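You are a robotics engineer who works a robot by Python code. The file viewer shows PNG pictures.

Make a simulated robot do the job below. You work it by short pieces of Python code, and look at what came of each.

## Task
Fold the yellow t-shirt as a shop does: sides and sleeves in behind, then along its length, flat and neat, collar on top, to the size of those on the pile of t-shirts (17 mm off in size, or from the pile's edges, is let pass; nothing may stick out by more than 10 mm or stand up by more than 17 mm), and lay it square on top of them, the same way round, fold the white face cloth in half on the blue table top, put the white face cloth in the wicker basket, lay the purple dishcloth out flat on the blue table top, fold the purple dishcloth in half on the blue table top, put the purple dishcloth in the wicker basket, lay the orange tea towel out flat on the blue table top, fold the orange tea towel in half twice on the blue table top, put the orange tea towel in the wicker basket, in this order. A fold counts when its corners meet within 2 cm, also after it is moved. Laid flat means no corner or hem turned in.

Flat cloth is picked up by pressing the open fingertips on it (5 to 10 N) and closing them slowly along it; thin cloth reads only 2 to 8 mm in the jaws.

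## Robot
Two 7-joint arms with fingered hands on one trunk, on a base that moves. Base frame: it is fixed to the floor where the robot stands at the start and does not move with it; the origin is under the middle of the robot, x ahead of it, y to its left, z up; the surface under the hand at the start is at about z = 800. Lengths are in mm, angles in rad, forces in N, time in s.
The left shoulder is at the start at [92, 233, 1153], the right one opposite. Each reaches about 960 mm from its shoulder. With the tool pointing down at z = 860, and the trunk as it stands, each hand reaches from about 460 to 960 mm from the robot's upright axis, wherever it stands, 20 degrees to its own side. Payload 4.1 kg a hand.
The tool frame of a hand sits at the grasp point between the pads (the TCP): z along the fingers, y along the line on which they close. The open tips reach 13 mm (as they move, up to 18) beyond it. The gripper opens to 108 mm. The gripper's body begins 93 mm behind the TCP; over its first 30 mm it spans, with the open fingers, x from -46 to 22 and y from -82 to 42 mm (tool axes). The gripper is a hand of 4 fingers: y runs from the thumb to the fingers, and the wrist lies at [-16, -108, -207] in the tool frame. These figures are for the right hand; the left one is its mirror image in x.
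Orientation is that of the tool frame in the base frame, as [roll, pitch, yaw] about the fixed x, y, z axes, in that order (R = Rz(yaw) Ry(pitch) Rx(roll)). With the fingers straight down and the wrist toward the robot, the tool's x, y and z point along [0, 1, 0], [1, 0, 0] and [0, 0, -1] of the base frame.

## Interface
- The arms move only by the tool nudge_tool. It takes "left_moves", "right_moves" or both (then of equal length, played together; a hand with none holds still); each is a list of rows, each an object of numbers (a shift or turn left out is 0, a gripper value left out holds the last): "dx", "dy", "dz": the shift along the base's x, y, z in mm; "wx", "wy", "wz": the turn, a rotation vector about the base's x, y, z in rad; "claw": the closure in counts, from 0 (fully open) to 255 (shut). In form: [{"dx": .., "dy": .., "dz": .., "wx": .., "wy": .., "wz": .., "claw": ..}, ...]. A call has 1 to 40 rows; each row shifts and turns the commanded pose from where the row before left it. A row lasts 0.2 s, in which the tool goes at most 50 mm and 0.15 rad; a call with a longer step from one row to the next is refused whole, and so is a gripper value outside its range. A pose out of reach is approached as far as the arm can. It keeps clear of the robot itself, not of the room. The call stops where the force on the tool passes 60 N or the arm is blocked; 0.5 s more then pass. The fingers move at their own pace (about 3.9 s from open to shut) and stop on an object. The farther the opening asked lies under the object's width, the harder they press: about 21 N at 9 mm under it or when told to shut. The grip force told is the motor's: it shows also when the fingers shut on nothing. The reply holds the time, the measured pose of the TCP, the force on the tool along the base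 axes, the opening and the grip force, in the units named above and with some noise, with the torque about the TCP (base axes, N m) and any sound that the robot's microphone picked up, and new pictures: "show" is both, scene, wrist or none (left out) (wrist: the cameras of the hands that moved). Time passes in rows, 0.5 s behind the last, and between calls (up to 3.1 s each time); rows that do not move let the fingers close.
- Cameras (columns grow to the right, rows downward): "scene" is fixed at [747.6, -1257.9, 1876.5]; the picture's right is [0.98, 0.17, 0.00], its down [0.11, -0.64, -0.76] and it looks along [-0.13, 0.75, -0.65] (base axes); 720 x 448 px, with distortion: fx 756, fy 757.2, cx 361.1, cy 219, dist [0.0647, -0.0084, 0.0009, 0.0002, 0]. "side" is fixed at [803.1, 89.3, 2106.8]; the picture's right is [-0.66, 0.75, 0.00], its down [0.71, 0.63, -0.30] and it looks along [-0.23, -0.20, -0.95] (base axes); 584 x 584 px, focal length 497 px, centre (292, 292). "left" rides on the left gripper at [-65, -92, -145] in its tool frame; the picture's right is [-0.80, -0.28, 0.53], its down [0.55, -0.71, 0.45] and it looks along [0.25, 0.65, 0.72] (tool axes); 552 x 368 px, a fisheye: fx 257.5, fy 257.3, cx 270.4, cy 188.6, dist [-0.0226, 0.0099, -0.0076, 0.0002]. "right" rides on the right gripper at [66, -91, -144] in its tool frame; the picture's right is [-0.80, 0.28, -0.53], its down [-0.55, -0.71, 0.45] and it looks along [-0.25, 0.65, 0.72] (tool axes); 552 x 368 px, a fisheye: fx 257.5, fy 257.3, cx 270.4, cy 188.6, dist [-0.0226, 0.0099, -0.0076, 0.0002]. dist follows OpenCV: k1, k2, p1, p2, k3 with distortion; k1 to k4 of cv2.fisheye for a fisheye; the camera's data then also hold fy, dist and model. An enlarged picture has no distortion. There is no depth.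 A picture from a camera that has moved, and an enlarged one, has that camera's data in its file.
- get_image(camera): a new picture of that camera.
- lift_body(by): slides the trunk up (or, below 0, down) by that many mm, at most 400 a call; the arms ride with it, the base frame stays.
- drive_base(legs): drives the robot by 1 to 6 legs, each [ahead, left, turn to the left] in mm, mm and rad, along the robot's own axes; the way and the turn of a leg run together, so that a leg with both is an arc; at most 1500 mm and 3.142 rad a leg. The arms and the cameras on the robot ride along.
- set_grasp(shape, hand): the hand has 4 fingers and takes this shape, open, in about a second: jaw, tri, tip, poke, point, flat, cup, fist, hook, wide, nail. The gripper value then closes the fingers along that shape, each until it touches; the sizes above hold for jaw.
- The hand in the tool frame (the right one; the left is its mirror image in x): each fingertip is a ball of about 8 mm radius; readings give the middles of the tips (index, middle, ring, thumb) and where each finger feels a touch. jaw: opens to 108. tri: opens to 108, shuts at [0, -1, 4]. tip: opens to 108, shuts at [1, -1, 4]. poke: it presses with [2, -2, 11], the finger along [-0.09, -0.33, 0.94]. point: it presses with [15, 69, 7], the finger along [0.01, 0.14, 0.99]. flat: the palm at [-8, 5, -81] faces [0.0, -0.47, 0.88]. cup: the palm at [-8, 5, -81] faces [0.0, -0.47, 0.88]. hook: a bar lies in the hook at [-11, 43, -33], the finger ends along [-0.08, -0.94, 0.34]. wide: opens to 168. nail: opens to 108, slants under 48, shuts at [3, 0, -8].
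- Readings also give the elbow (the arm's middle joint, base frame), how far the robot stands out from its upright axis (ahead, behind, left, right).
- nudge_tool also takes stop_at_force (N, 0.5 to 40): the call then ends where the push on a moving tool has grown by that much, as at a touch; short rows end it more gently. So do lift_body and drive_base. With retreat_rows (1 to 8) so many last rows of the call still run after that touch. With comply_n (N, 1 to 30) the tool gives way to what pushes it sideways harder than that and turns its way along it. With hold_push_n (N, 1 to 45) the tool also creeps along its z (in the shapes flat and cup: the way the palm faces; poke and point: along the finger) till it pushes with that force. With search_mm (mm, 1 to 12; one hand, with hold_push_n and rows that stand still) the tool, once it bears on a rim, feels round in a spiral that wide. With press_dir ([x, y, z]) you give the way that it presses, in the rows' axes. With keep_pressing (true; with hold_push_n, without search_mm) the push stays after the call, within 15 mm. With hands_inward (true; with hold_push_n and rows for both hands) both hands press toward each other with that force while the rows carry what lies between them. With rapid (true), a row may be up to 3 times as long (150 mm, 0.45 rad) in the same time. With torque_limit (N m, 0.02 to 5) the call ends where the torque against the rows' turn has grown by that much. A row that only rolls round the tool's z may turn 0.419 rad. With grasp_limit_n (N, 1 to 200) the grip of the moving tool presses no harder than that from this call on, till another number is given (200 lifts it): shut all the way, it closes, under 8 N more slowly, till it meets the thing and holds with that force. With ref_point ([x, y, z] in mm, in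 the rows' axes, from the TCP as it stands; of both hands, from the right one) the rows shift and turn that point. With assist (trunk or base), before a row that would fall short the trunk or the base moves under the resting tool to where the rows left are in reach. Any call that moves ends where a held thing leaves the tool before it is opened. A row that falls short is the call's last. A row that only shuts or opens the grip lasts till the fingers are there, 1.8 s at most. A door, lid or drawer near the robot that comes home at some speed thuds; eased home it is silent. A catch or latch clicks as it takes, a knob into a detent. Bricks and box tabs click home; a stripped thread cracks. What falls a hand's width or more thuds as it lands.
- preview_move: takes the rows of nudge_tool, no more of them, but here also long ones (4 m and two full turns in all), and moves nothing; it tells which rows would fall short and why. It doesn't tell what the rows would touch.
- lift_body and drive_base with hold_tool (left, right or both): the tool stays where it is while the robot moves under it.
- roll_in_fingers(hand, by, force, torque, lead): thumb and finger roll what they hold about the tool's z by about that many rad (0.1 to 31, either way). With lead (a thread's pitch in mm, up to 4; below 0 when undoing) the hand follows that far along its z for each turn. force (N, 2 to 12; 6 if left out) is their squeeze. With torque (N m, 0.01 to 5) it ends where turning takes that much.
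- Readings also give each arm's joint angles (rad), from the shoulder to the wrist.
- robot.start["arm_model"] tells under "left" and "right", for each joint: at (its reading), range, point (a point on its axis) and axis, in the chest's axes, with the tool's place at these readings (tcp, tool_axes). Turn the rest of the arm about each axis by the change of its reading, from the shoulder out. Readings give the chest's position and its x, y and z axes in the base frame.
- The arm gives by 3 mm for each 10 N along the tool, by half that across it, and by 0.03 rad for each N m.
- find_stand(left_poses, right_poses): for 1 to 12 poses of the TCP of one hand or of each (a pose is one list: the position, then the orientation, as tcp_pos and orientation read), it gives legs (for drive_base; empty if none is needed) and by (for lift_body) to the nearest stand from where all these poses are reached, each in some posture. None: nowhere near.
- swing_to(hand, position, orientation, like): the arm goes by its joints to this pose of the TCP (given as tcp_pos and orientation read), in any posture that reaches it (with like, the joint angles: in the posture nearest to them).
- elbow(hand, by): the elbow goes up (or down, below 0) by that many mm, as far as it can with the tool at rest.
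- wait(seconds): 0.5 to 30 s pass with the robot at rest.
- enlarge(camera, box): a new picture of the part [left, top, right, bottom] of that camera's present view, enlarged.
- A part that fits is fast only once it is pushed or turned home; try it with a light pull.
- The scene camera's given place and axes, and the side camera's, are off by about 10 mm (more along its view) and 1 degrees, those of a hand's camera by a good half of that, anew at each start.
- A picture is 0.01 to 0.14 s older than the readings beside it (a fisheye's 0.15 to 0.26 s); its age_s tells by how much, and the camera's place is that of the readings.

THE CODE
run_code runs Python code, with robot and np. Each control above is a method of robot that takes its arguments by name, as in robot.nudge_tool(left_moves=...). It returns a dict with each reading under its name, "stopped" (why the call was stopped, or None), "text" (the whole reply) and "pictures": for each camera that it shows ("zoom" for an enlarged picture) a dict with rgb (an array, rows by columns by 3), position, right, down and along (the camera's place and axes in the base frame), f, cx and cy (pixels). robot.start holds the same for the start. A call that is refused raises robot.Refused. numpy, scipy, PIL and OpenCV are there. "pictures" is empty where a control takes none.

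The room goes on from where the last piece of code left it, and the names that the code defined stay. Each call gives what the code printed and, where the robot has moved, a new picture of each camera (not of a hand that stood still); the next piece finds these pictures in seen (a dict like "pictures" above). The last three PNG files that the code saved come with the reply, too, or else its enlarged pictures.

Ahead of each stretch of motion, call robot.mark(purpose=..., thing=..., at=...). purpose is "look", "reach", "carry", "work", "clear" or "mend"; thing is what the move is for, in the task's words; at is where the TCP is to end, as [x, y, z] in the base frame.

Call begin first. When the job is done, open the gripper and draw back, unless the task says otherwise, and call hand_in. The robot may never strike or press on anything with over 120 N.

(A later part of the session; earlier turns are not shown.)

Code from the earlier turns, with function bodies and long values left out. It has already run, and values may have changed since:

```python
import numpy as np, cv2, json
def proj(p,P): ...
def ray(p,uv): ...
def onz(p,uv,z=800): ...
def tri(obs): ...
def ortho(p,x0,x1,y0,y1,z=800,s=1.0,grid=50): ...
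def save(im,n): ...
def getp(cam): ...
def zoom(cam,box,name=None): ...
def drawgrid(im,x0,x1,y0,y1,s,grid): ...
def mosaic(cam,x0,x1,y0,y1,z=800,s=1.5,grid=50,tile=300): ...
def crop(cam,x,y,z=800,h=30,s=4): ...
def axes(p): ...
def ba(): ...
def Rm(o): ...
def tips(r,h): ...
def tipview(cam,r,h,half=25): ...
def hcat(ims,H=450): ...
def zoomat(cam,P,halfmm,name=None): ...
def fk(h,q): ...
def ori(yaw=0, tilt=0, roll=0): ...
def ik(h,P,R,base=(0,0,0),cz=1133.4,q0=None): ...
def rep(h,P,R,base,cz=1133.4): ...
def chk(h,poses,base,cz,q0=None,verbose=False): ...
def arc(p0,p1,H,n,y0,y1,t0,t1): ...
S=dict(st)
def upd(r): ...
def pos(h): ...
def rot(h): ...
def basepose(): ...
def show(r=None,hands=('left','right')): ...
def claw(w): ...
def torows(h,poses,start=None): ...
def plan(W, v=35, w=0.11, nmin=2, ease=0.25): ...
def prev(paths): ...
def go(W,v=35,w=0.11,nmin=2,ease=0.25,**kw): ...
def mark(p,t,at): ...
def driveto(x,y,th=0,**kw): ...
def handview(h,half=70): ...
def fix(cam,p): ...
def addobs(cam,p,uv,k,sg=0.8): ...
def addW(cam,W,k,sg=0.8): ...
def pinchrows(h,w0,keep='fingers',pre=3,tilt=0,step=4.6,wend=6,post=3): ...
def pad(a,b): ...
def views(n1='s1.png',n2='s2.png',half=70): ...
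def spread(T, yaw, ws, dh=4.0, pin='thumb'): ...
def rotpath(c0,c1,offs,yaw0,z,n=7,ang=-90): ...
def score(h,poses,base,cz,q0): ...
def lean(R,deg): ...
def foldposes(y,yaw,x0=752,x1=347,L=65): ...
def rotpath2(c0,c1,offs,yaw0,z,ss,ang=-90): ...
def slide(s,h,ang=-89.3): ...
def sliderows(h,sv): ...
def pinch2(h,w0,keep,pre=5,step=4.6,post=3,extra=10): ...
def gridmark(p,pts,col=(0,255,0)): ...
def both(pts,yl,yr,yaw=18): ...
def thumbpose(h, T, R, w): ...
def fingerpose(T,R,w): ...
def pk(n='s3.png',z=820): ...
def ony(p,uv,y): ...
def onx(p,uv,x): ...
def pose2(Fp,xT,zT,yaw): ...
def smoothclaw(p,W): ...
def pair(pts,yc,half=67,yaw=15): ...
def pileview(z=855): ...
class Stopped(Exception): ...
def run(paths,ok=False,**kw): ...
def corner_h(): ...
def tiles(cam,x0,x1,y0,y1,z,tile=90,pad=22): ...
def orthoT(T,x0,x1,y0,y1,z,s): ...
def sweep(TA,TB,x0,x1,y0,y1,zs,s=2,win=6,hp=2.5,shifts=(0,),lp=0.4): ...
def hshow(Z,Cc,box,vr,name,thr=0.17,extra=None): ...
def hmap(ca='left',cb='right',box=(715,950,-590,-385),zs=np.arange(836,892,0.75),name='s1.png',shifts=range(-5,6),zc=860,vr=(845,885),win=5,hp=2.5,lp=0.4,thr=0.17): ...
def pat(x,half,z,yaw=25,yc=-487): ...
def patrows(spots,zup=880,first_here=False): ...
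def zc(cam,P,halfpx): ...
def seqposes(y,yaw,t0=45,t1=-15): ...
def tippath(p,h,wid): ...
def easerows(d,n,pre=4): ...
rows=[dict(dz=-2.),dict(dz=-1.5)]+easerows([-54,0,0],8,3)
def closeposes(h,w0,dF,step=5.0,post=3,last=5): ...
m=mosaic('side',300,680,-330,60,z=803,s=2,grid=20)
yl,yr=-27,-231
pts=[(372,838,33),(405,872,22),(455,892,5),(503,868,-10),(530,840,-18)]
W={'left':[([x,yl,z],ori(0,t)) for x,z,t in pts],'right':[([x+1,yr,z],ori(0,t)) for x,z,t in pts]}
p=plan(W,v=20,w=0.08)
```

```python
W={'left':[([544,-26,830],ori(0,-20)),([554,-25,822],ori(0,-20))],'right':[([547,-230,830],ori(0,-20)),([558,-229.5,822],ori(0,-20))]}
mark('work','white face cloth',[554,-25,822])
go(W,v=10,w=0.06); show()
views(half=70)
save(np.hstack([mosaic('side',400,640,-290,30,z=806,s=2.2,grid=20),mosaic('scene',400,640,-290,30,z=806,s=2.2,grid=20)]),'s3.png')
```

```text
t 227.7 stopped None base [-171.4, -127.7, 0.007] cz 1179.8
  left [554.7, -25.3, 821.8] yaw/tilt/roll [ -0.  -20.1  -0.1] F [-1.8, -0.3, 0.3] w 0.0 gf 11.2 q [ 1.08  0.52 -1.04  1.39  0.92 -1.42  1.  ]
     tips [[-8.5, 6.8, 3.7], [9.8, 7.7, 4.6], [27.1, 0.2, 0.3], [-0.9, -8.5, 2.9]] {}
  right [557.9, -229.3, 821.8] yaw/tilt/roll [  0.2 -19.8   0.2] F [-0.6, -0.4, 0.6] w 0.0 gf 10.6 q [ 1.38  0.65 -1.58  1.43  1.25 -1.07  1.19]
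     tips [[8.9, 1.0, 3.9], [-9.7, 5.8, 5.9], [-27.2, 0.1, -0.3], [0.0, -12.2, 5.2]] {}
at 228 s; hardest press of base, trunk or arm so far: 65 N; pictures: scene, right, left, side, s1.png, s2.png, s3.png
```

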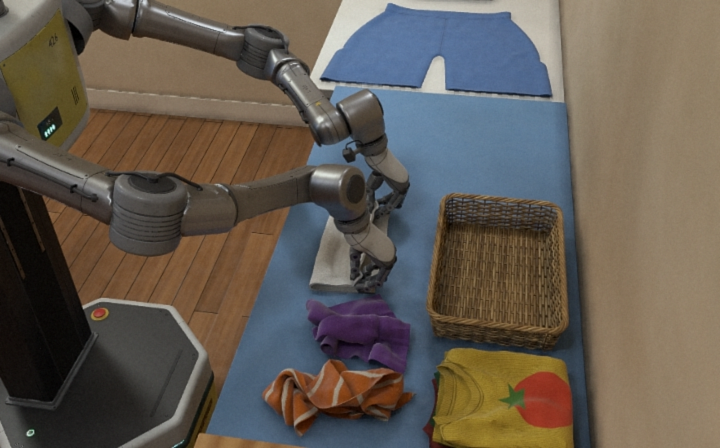

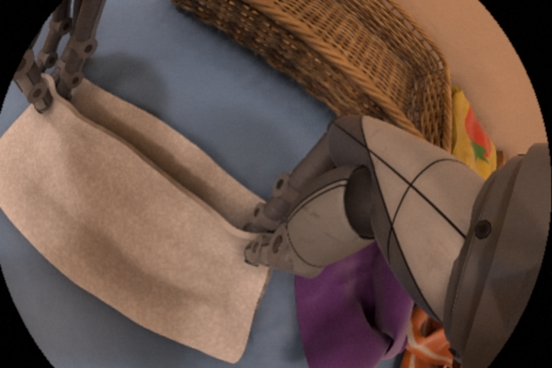

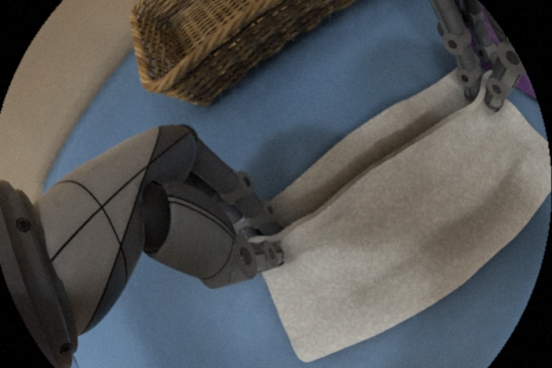

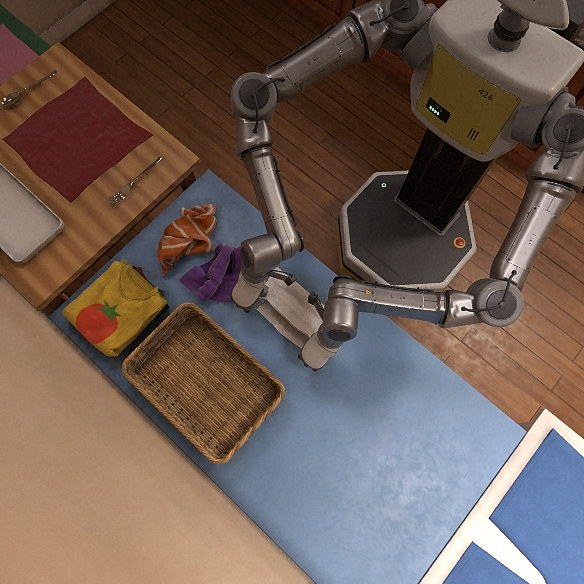

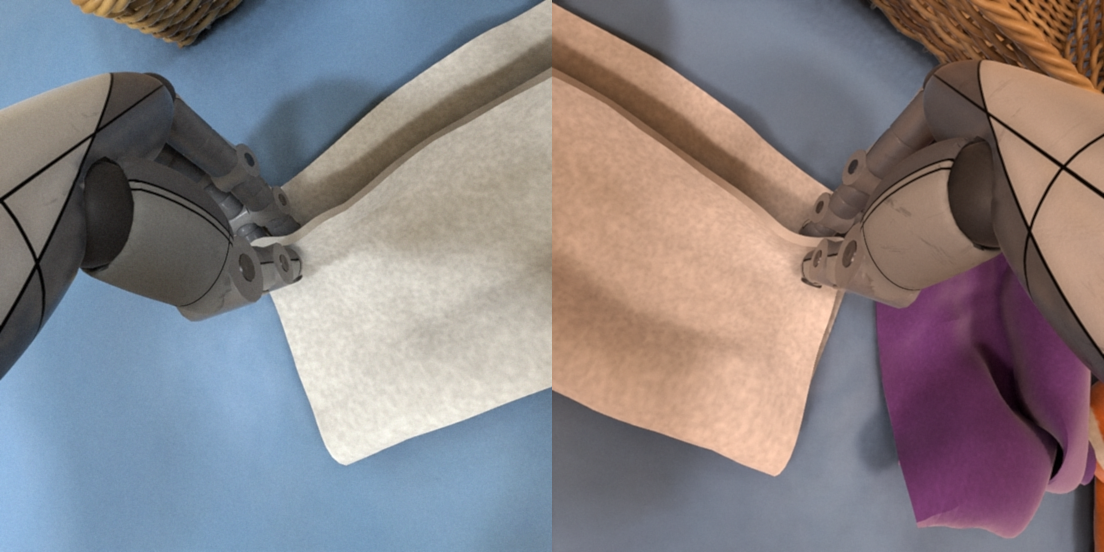

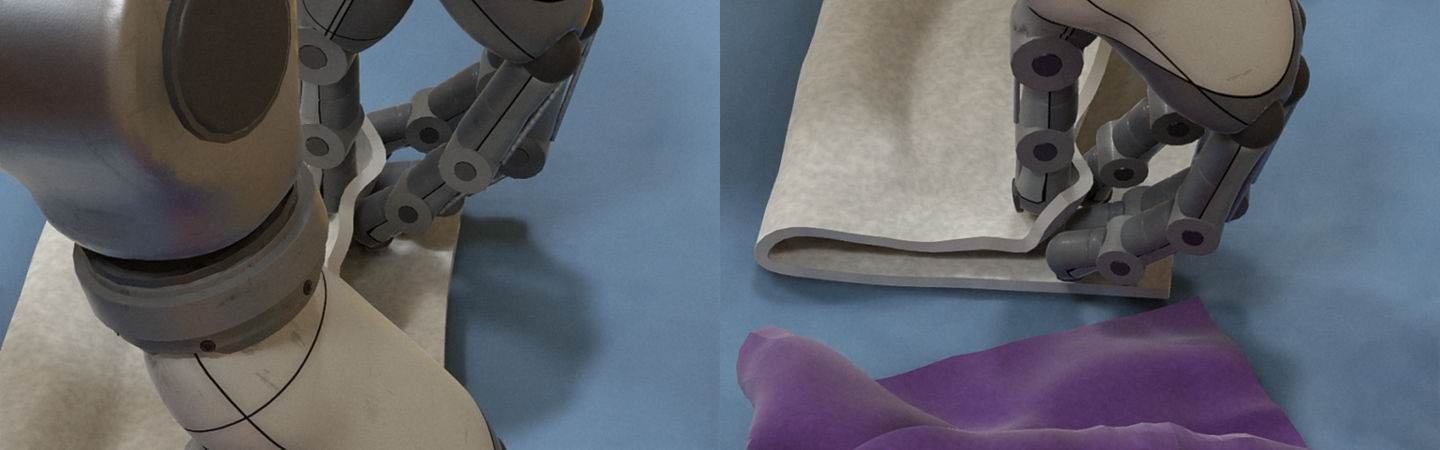

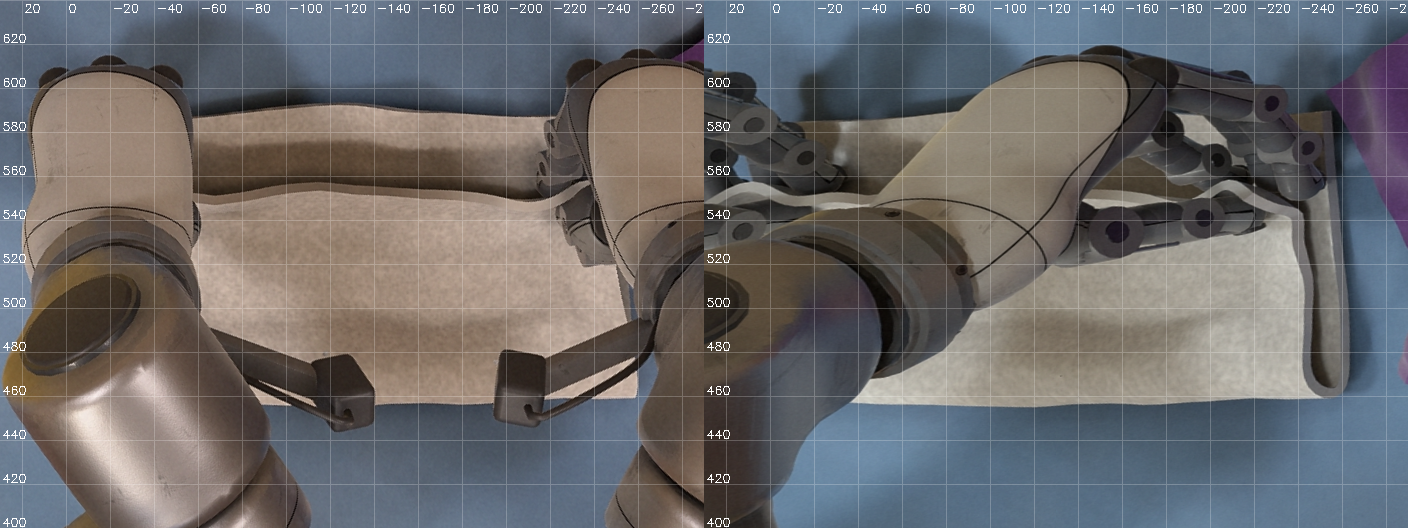

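```python
p={}
for h,y,xT in (('left',-25,547),('right',-229.5,550)):
    out=[(pos(h)+[3,0,0],rot(h),None),(pos(h)+[5,0,0],rot(h),None)]
    ws=np.linspace(5,45,9); ts=np.interp(ws,[5,30,45],[-17,-3,0]); zs=np.interp(ws,[5,25,45],[820,818,817])
    out+=[thumbpose(h,[xT,y,z],ori(0,t),w) for w,t,z in zip(ws,ts,zs)]
    p[h]=out
print(tippath(p,'right',0))
mark('clear','white face cloth',p['left'][-1][0])
run(p); show()
views(half=70)
save(np.hstack([mosaic('side',400,640,-290,30,z=806,s=2.2,grid=20),mosaic('scene',400,640,-290,30,z=806,s=2.2,grid=20)]),'s3.png')
```

```text
[[567. 815. 553. 823.]
 [569. 815. 555. 823.]
 [570. 813. 550. 821.]
 [575. 812. 550. 820.]
 [580. 812. 550. 820.]
 [585. 812. 550. 819.]
 [591. 813. 550. 819.]
 [596. 814. 550. 819.]
 [601. 815. 550. 819.]
 [606. 815. 550. 818.]
 [611. 816. 550. 818.]]
t 230.4 stopped None base [-171.4, -127.7, 0.007] cz 1178.4
  left [577.6, -24.4, 819.4] yaw/tilt/roll [ 0.1 -0.1  0.2] F [-0.7, 0.1, 1.7] w 47.3 gf 0.0 q [ 0.96  0.56 -1.09  1.54  0.51 -1.26  1.18]
     tips [[-8.5, 30.2, 3.8], [8.9, 29.5, 3.8], [27.7, 30.4, -0.2], [3.0, -34.9, 2.0]] {}
  right [580.4, -229.2, 820.0] yaw/tilt/roll [-0.1 -0.2  0.2] F [0.2, -0.5, 0.6] w 46.6 gf 0.0 q [ 1.3   0.71 -1.63  1.58  0.71 -0.98  1.55]
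     tips [[9.6, 28.9, 3.5], [-10.3, 29.2, 4.2], [-27.0, 31.4, 0.4], [-3.4, -34.9, 3.3]] {}
at 231 s; hardest press of base, trunk or arm so far: 65 N; pictures: scene, right, left, side, s1.png, s2.png, s3.png
```

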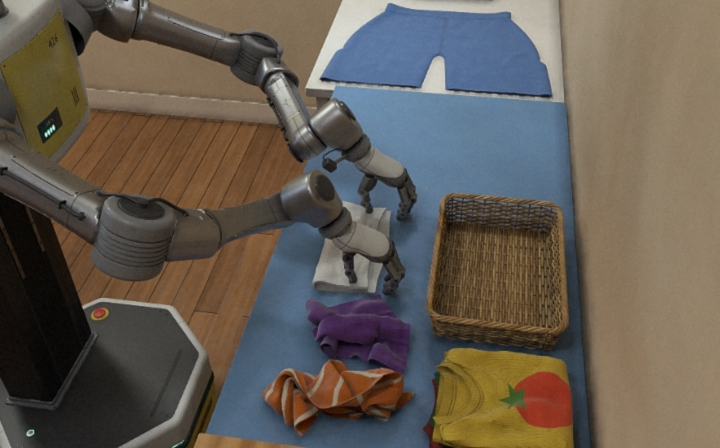

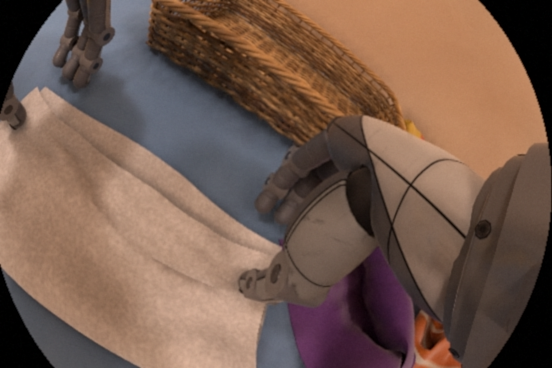

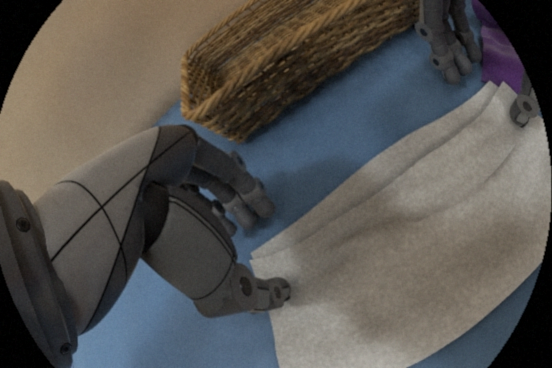

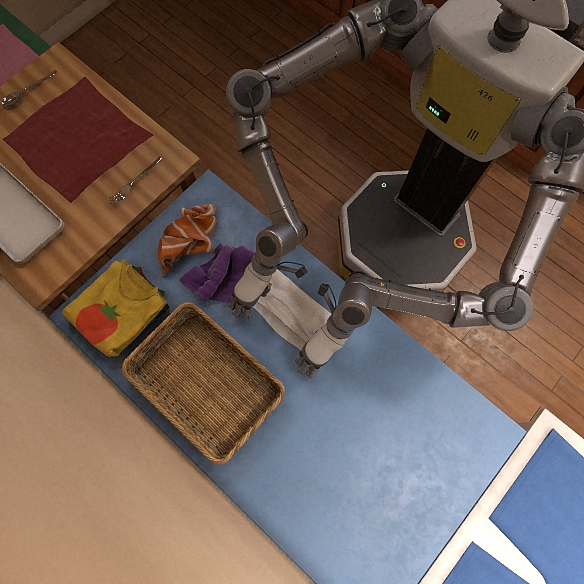

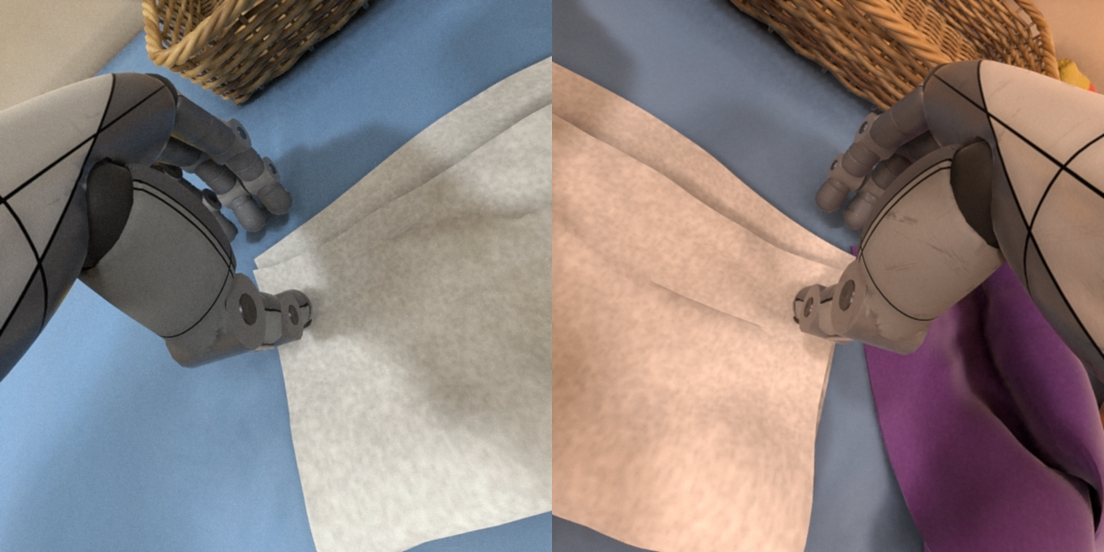

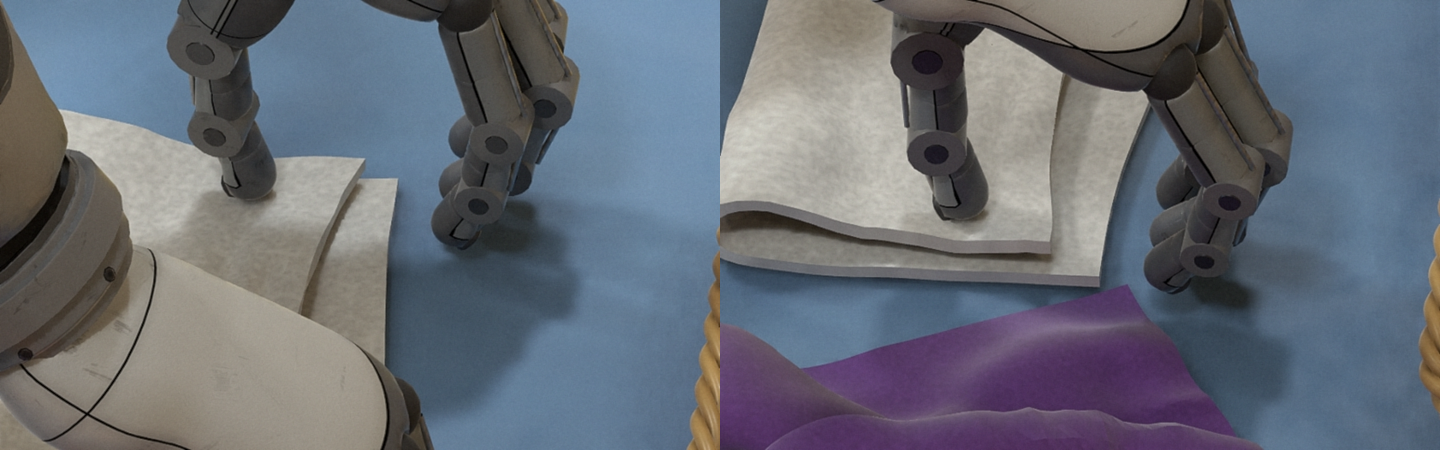

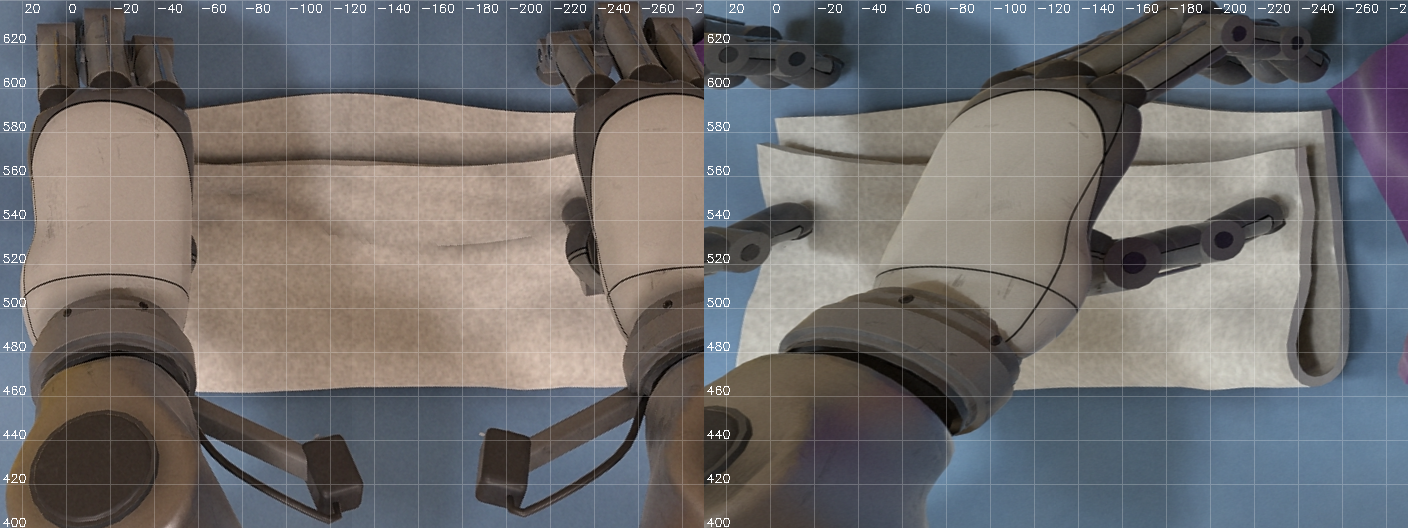

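```python
Z,Cc=hmap('left','right',box=(450,610,-265,10),zs=np.arange(798,835,0.5),name='s1.png',zc=810,vr=(800,830),win=5,hp=3,lp=0.6)
save(zoomat('scene',[520,-245,808],55)['rgb'],'s2.png')
```

```text
shift scores [0.144 0.155 0.175 0.208 0.265 0.35  0.44  0.503 0.513 0.468 0.387]
at 231 s; hardest press of base, trunk or arm so far: 65 N; pictures: s1.png, s2.png
```

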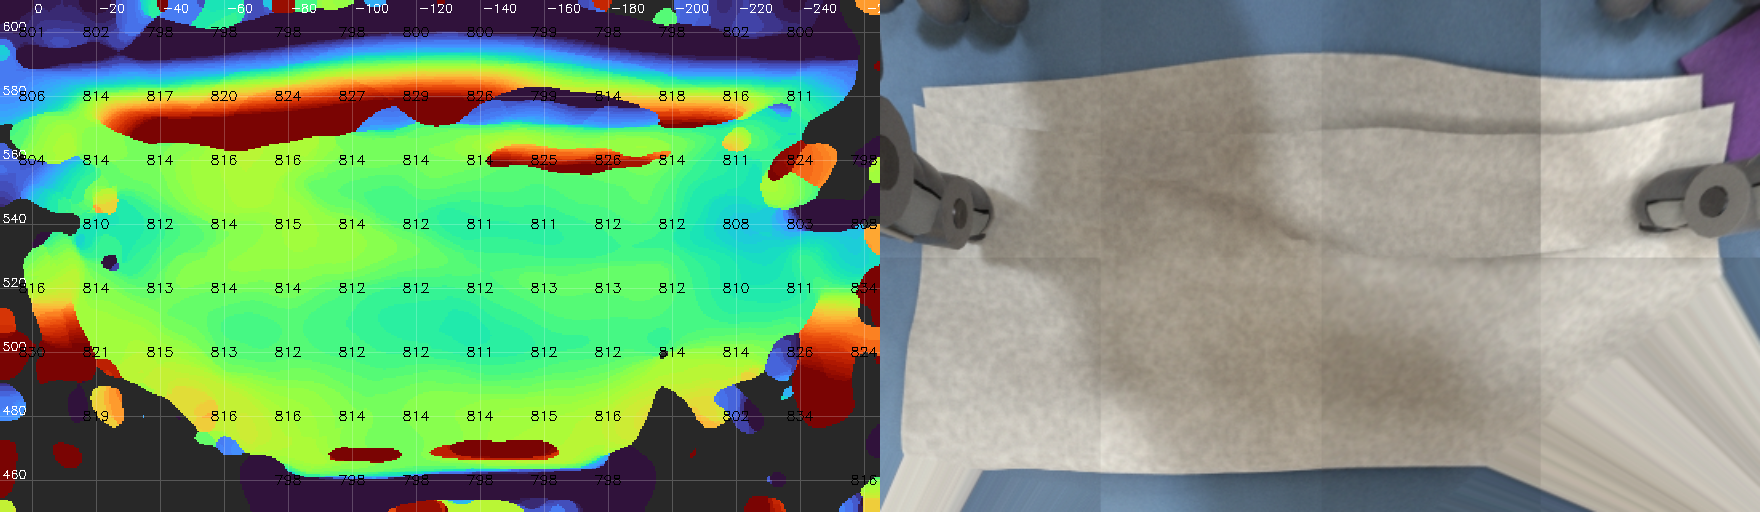

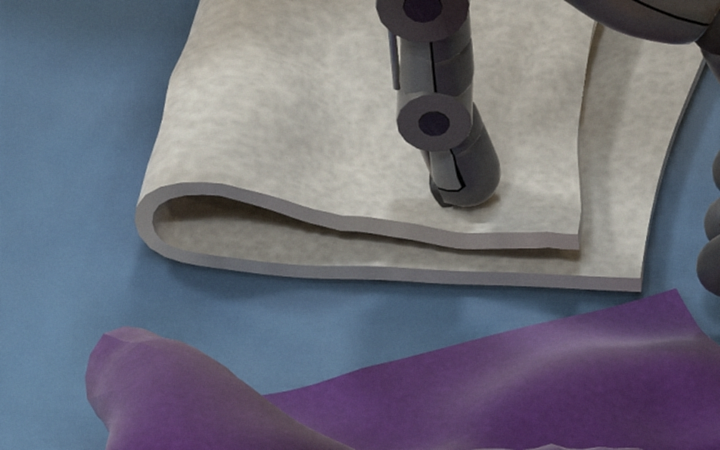

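```python
R0_=ori(0,0)
W={}
for h,y,dx in (('left',-27,13),('right',-229,18)):
    P=pos(h)
    W[h]=[(P+[-6,0,14],R0_),([515,y,850],R0_),([452,y,846],R0_),([443,y,833],R0_),([444,y,824.5],R0_)]
p=plan(W,v=25,w=0.1)
for h,y,dx in (('left',-27,13),('right',-229,18)):
    u=np.linspace(0,1,6)[1:]; s=u*u*(3-2*u)
    p[h]+=[(np.array([444+dx*a,y-(2*a if h=='right' else 1*a),824.5-0.5*a]),R0_,None) for a in s]
mark('work','white face cloth',p['left'][-1][0])
run(p); show()
save(zoomat('scene',[520,-245,808],55)['rgb'],'s2.png')
save(np.hstack([mosaic('side',400,640,-290,30,z=807,s=2.2,grid=20),mosaic('scene',400,640,-290,30,z=807,s=2.2,grid=20)]),'s3.png')
```

```text
t 233.8 stopped None base [-171.4, -127.8, 0.007] cz 1179.3
  left [456.4, -28.1, 824.8] yaw/tilt/roll [ 0.1  0.  -0.3] F [-0.9, 0.6, 1.4] w 46.2 gf 0.1 q [ 0.82  0.67 -1.11  1.98  0.39 -1.48  1.35]
     tips [[-8.5, 30.2, 3.8], [9.8, 30.0, 5.4], [28.2, 31.2, 0.3], [3.1, -31.3, 3.1]] {}
  right [462.8, -230.8, 824.2] yaw/tilt/roll [-0.1  0.2 -0.1] F [-0.2, -1.5, 0.1] w 45.6 gf 0.1 q [ 1.25  0.84 -1.67  2.    0.52 -1.2   1.78]
     tips [[9.6, 28.9, 3.5], [-10.3, 29.2, 4.2], [-27.0, 31.4, 0.4], [-3.6, -30.8, 2.6]] {}
at 234 s; hardest press of base, trunk or arm so far: 65 N; pictures: scene, right, left, side, s2.png, s3.png
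```

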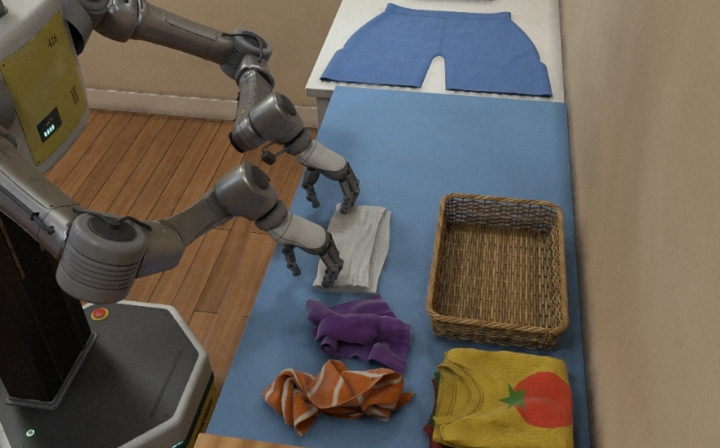

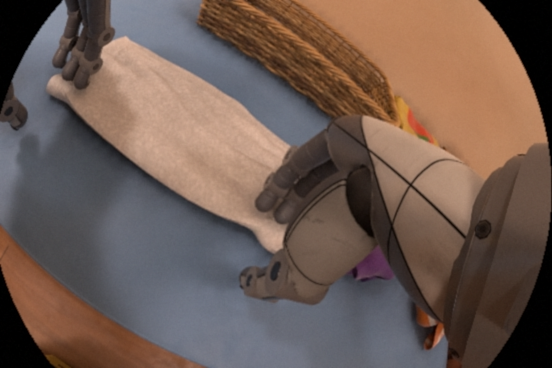

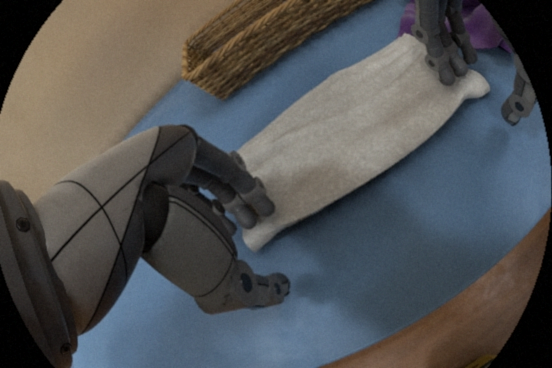

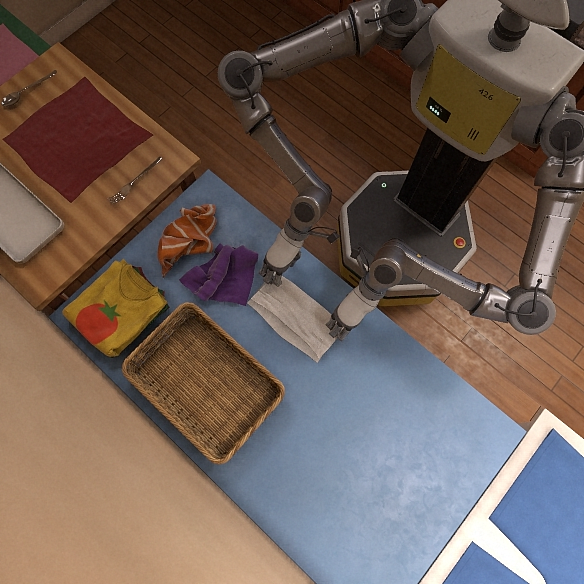

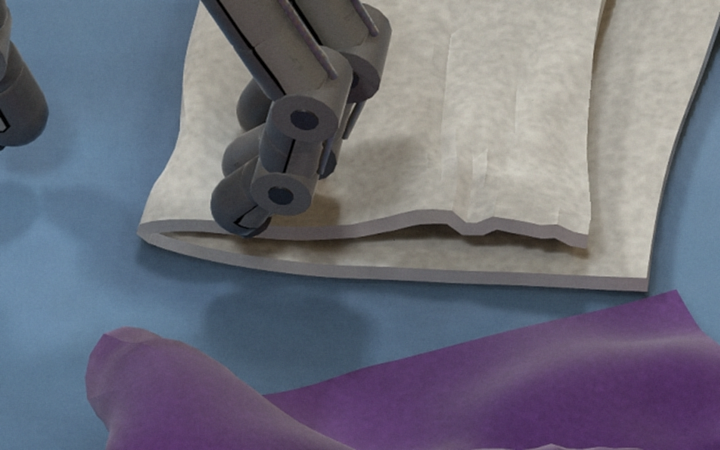

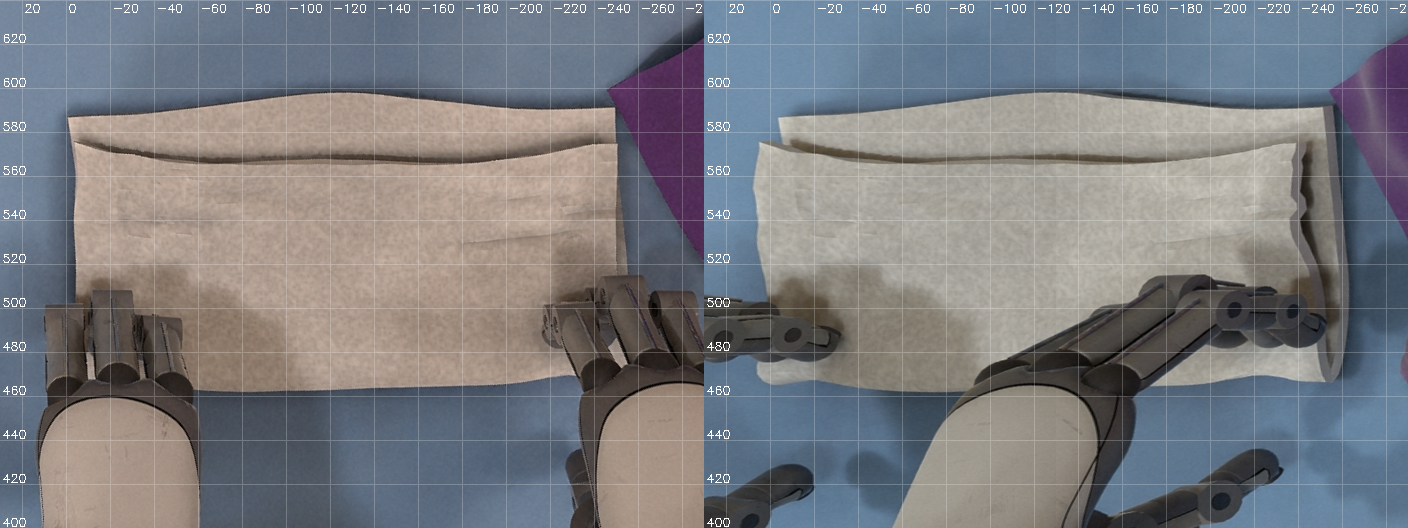

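```python
p={}
for h,y,xT in (('left',-26,476),('right',-229,478)):
    sp=spread([xT,y,815.3],0,list(np.linspace(22,77,12)),dh=-0.6+0,pin='thumb')
    p[h]=sp
print(tippath(p,'right',0)[[0,5,11]])
```

```text
[[516. 815. 478. 816.]
 [541. 815. 478. 816.]
 [571. 815. 478. 816.]]
at 234 s; hardest press of base, trunk or arm so far: 65 N; pictures: none, as the robot has not moved
```

```python
W={};SP={}
for h,y,xT in (('left',-26,476),('right',-229,478)):
    SP[h]=spread([xT,y,815.3],0,list(np.linspace(22,77,12)),dh=2.0,pin='thumb')
    P0,Rr,c=SP[h][0]
    W[h]=[(pos(h)+[5,0,9],rot(h),claw(22)),(P0+[-8,0,17],Rr),(P0+[0,0,9],Rr),(P0,Rr)]
p=plan(W,v=11,w=0.1)
for h in p: p[h]+=[SP[h][0]]+SP[h][1:]
mark('work','white face cloth',p['left'][-1][0])
run(p); show()
print(np.round(tips(S,'left')),np.round(tips(S,'right')))
save(zoomat('scene',[520,-245,808],55)['rgb'],'s2.png')
save(np.hstack([mosaic('side',400,640,-290,30,z=807,s=2.2,grid=20),mosaic('scene',400,640,-290,30,z=807,s=2.2,grid=20)]),'s3.png')
```

```text
t 238.9 stopped None base [-171.4, -127.7, 0.007] cz 1178.4
  left [523.0, -26.0, 820.1] yaw/tilt/roll [-0.2  2.1 -0.2] F [-2.0, -0.3, 1.4] w 67.3 gf 1.1 q [ 0.89  0.63 -1.11  1.77  0.41 -1.34  1.28]
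     tips [[-8.3, 39.0, 3.8], [10.3, 40.0, 3.3], [28.1, 34.9, 1.1], [3.7, -42.8, 3.2]] {}
  right [524.1, -228.8, 820.2] yaw/tilt/roll [-0.2  2.2 -0.2] F [0.2, -0.8, 0.2] w 65.3 gf 1.5 q [ 1.27  0.78 -1.66  1.81  0.55 -1.1   1.7 ]
     tips [[9.5, 39.1, 3.7], [-9.2, 40.7, 3.9], [-27.4, 36.4, 1.0], [-3.8, -40.5, 3.5]] {}
[[562. -34. 818.]
 [563. -16. 818.]
 [558.   2. 820.]
 [480. -22. 815.]] [[ 563. -219.  818.]
 [ 565. -238.  818.]
 [ 560. -256.  821.]
 [ 484. -232.  815.]]
at 239 s; hardest press of base, trunk or arm so far: 65 N; pictures: scene, right, left, side, s2.png, s3.png
```

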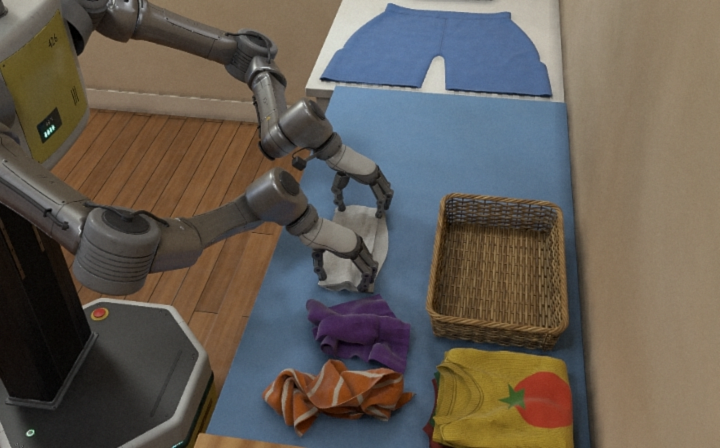

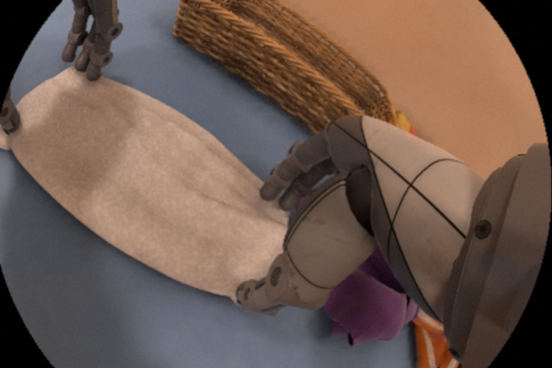

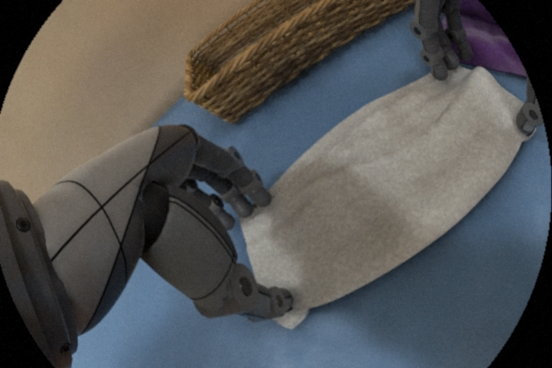

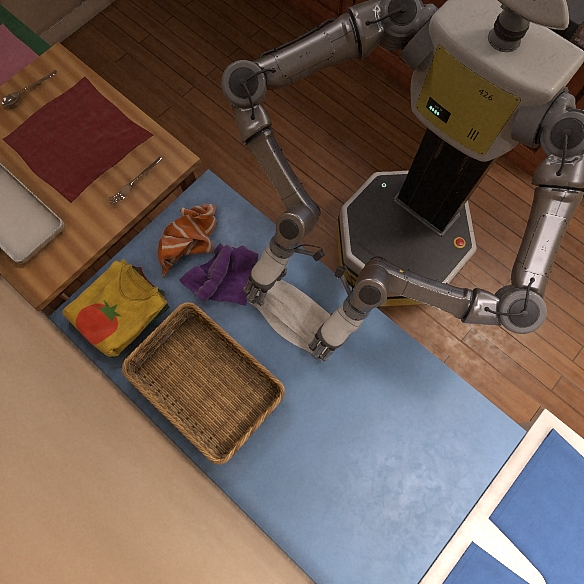

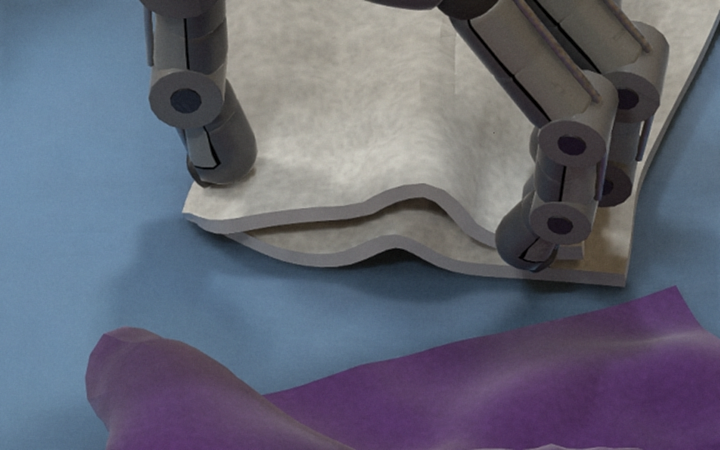

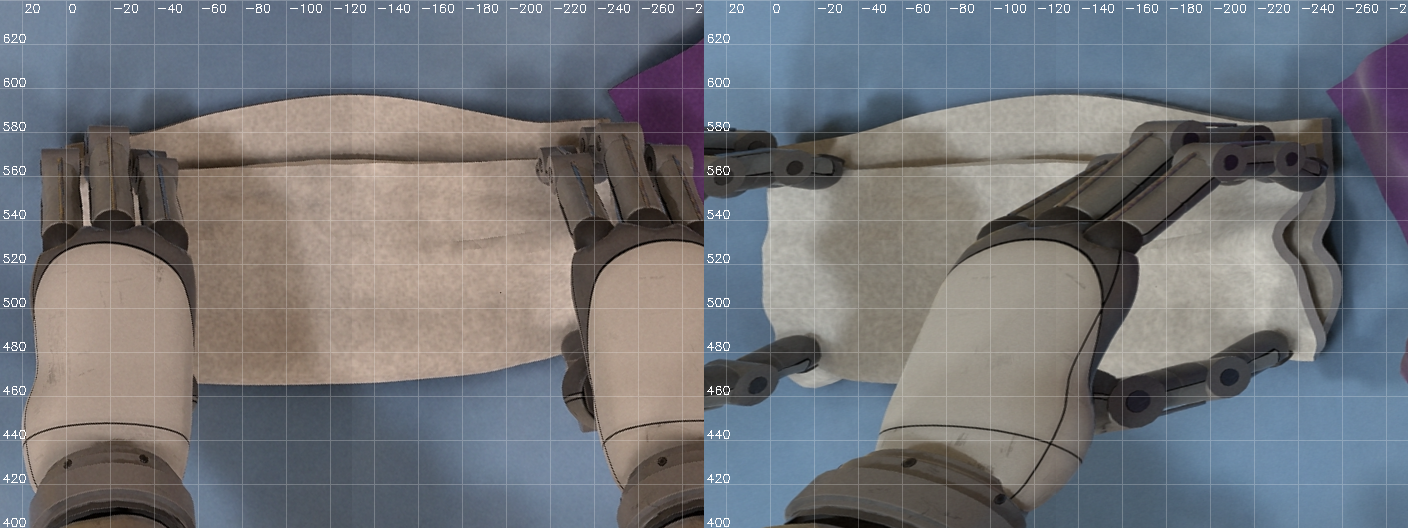

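```python
print(S['text'])
print([c for _,_,c in p['left']])
views(half=70)
```

```text
clock: 238.9
left_tcp_pos: [523.0, -26.0, 820.1]
left_orientation: [3.105, 0.003, 1.567]
left_contact_force: [-2.0, -0.3, 1.4]
left_wrist_torque: [-0.01, -0.05, 0.0]
left_grip_width: 67.3
left_gripper_force: 1.1
left_shape: jaw
left_fingertips: [[-8.3, 39.0, 3.8], [10.3, 40.0, 3.3], [28.1, 34.9, 1.1], [3.7, -42.8, 3.2]]
left_joint angles: [0.887, 0.632, -1.108, 1.77, 0.412, -1.339, 1.283]
left_elbow: [211.0, 272.0, 1001.0]
right_tcp_pos: [524.1, -228.8, 820.2]
right_orientation: [3.103, 0.004, 1.567]
right_contact_force: [0.2, -0.8, 0.2]
right_wrist_torque: [-0.04, -0.2, 0.01]
right_grip_width: 65.3
right_gripper_force: 1.5
right_shape: jaw
right_fingertips: [[9.5, 39.1, 3.7], [-9.2, 40.7, 3.9], [-27.4, 36.4, 1.0], [-3.8, -40.5, 3.5]]
right_joint angles: [1.267, 0.778, -1.655, 1.806, 0.55, -1.1, 1.702]
right_elbow: [258.0, -533.0, 1133.0]
left joints allow a turn about the tool's z of: [2.618, -0.698]
right joints allow a turn about the tool's z of: [0.873, -1.222]
trunk travel left (down, up): [-686.0, 254.0]
robot x, y, heading: [-171.4, -127.7, 0.007]
stands out: [770.0, 290.0, 470.0, 480.0]
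chest position: [-165.9, -126.1, 1178.4]
chest axes: [[1.0, 0.0029, -0.0043], [-0.0029, 1.0, 0.0001], [0.0043, -0.0001, 1.0]]
hardest press of base, trunk or arm so far: 65 N
stops so far: 2
[203.0, 203.0, 203.0, 203.0, 203.0, 203.0, 203.0, 203.0, 191.0, 179.0, 168.0, 156.0, 144.0, 132.0, 120.0, 109.0, 97.0, 85.0, 73.0]
at 239 s; hardest press of base, trunk or arm so far: 65 N; pictures: s1.png, s2.png
```

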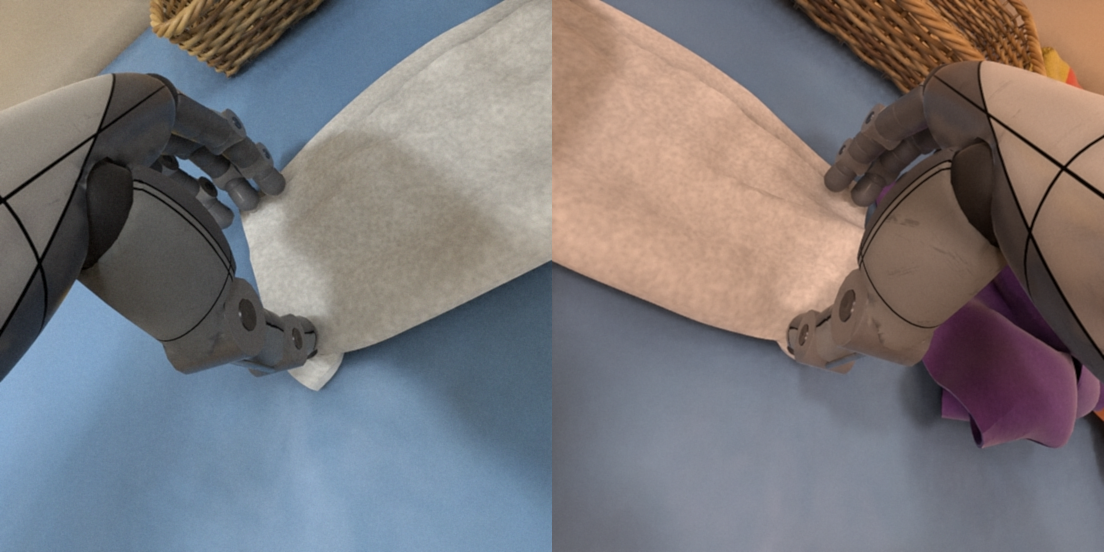

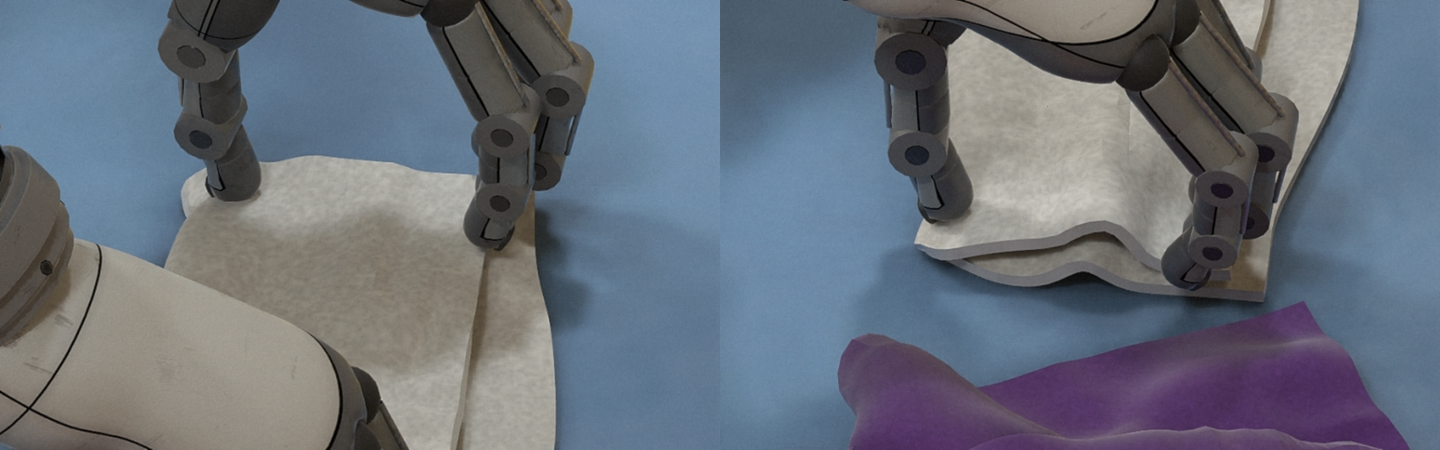

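```python
p={}
for h in ('left','right'):
    P=pos(h); R=rot(h)
    p[h]=[(P,R,claw(95))]*3+[(P+[0,0,3],R),(P+[-4,0,11],R),(P+[-16,0,20],R),(P+[-36,0,24],ori(0,1)),(P+[-60,0,24],ori(0,0)),(P+[-78,0,21],ori(0,-1)),(P+[-86,0,16],ori(0,-2))]
mark('work','white face cloth',p['left'][-1][0])
run(p); show()
print(np.round(tips(S,'left')),np.round(tips(S,'right')))
save(hcat([zoomat('scene',[520,-245,808],55)['rgb'],zoomat('scene',[520,-10,808],55)['rgb']]),'s2.png')
save(np.hstack([mosaic('side',400,640,-290,30,z=807,s=2.2,grid=20),mosaic('scene',400,640,-290,30,z=807,s=2.2,grid=20)]),'s3.png')
```

```text
t 242.6 stopped None base [-171.4, -127.8, 0.007] cz 1179.8
  left [436.3, -25.3, 835.0] yaw/tilt/roll [ 0.1 -2.   0.1] F [-0.7, -0.3, 0.5] w 94.2 gf 0.0 q [ 0.83  0.69 -1.1   2.05  0.44 -1.54  1.37]
     tips [[-8.4, 55.2, 4.7], [9.7, 55.7, 3.7], [27.9, 56.0, 0.3], [6.9, -54.8, 2.6]] {}
  right [437.8, -228.8, 835.9] yaw/tilt/roll [ 0.2 -2.1  0.3] F [0.6, -2.1, -1.0] w 94.5 gf 0.1 q [ 1.27  0.87 -1.67  2.09  0.58 -1.23  1.79]
     tips [[9.4, 55.2, 4.1], [-9.9, 54.8, 4.3], [-26.6, 56.1, 0.1], [-5.6, -54.9, 3.4]] {}
[[491. -34. 828.]
 [492. -15. 829.]
 [492.   3. 833.]
 [381. -19. 834.]] [[ 493. -219.  830.]
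 [ 492. -238.  830.]
 [ 494. -255.  834.]
 [ 383. -235.  834.]]
at 243 s; hardest press of base, trunk or arm so far: 65 N; pictures: scene, right, left, side, s2.png, s3.png
```

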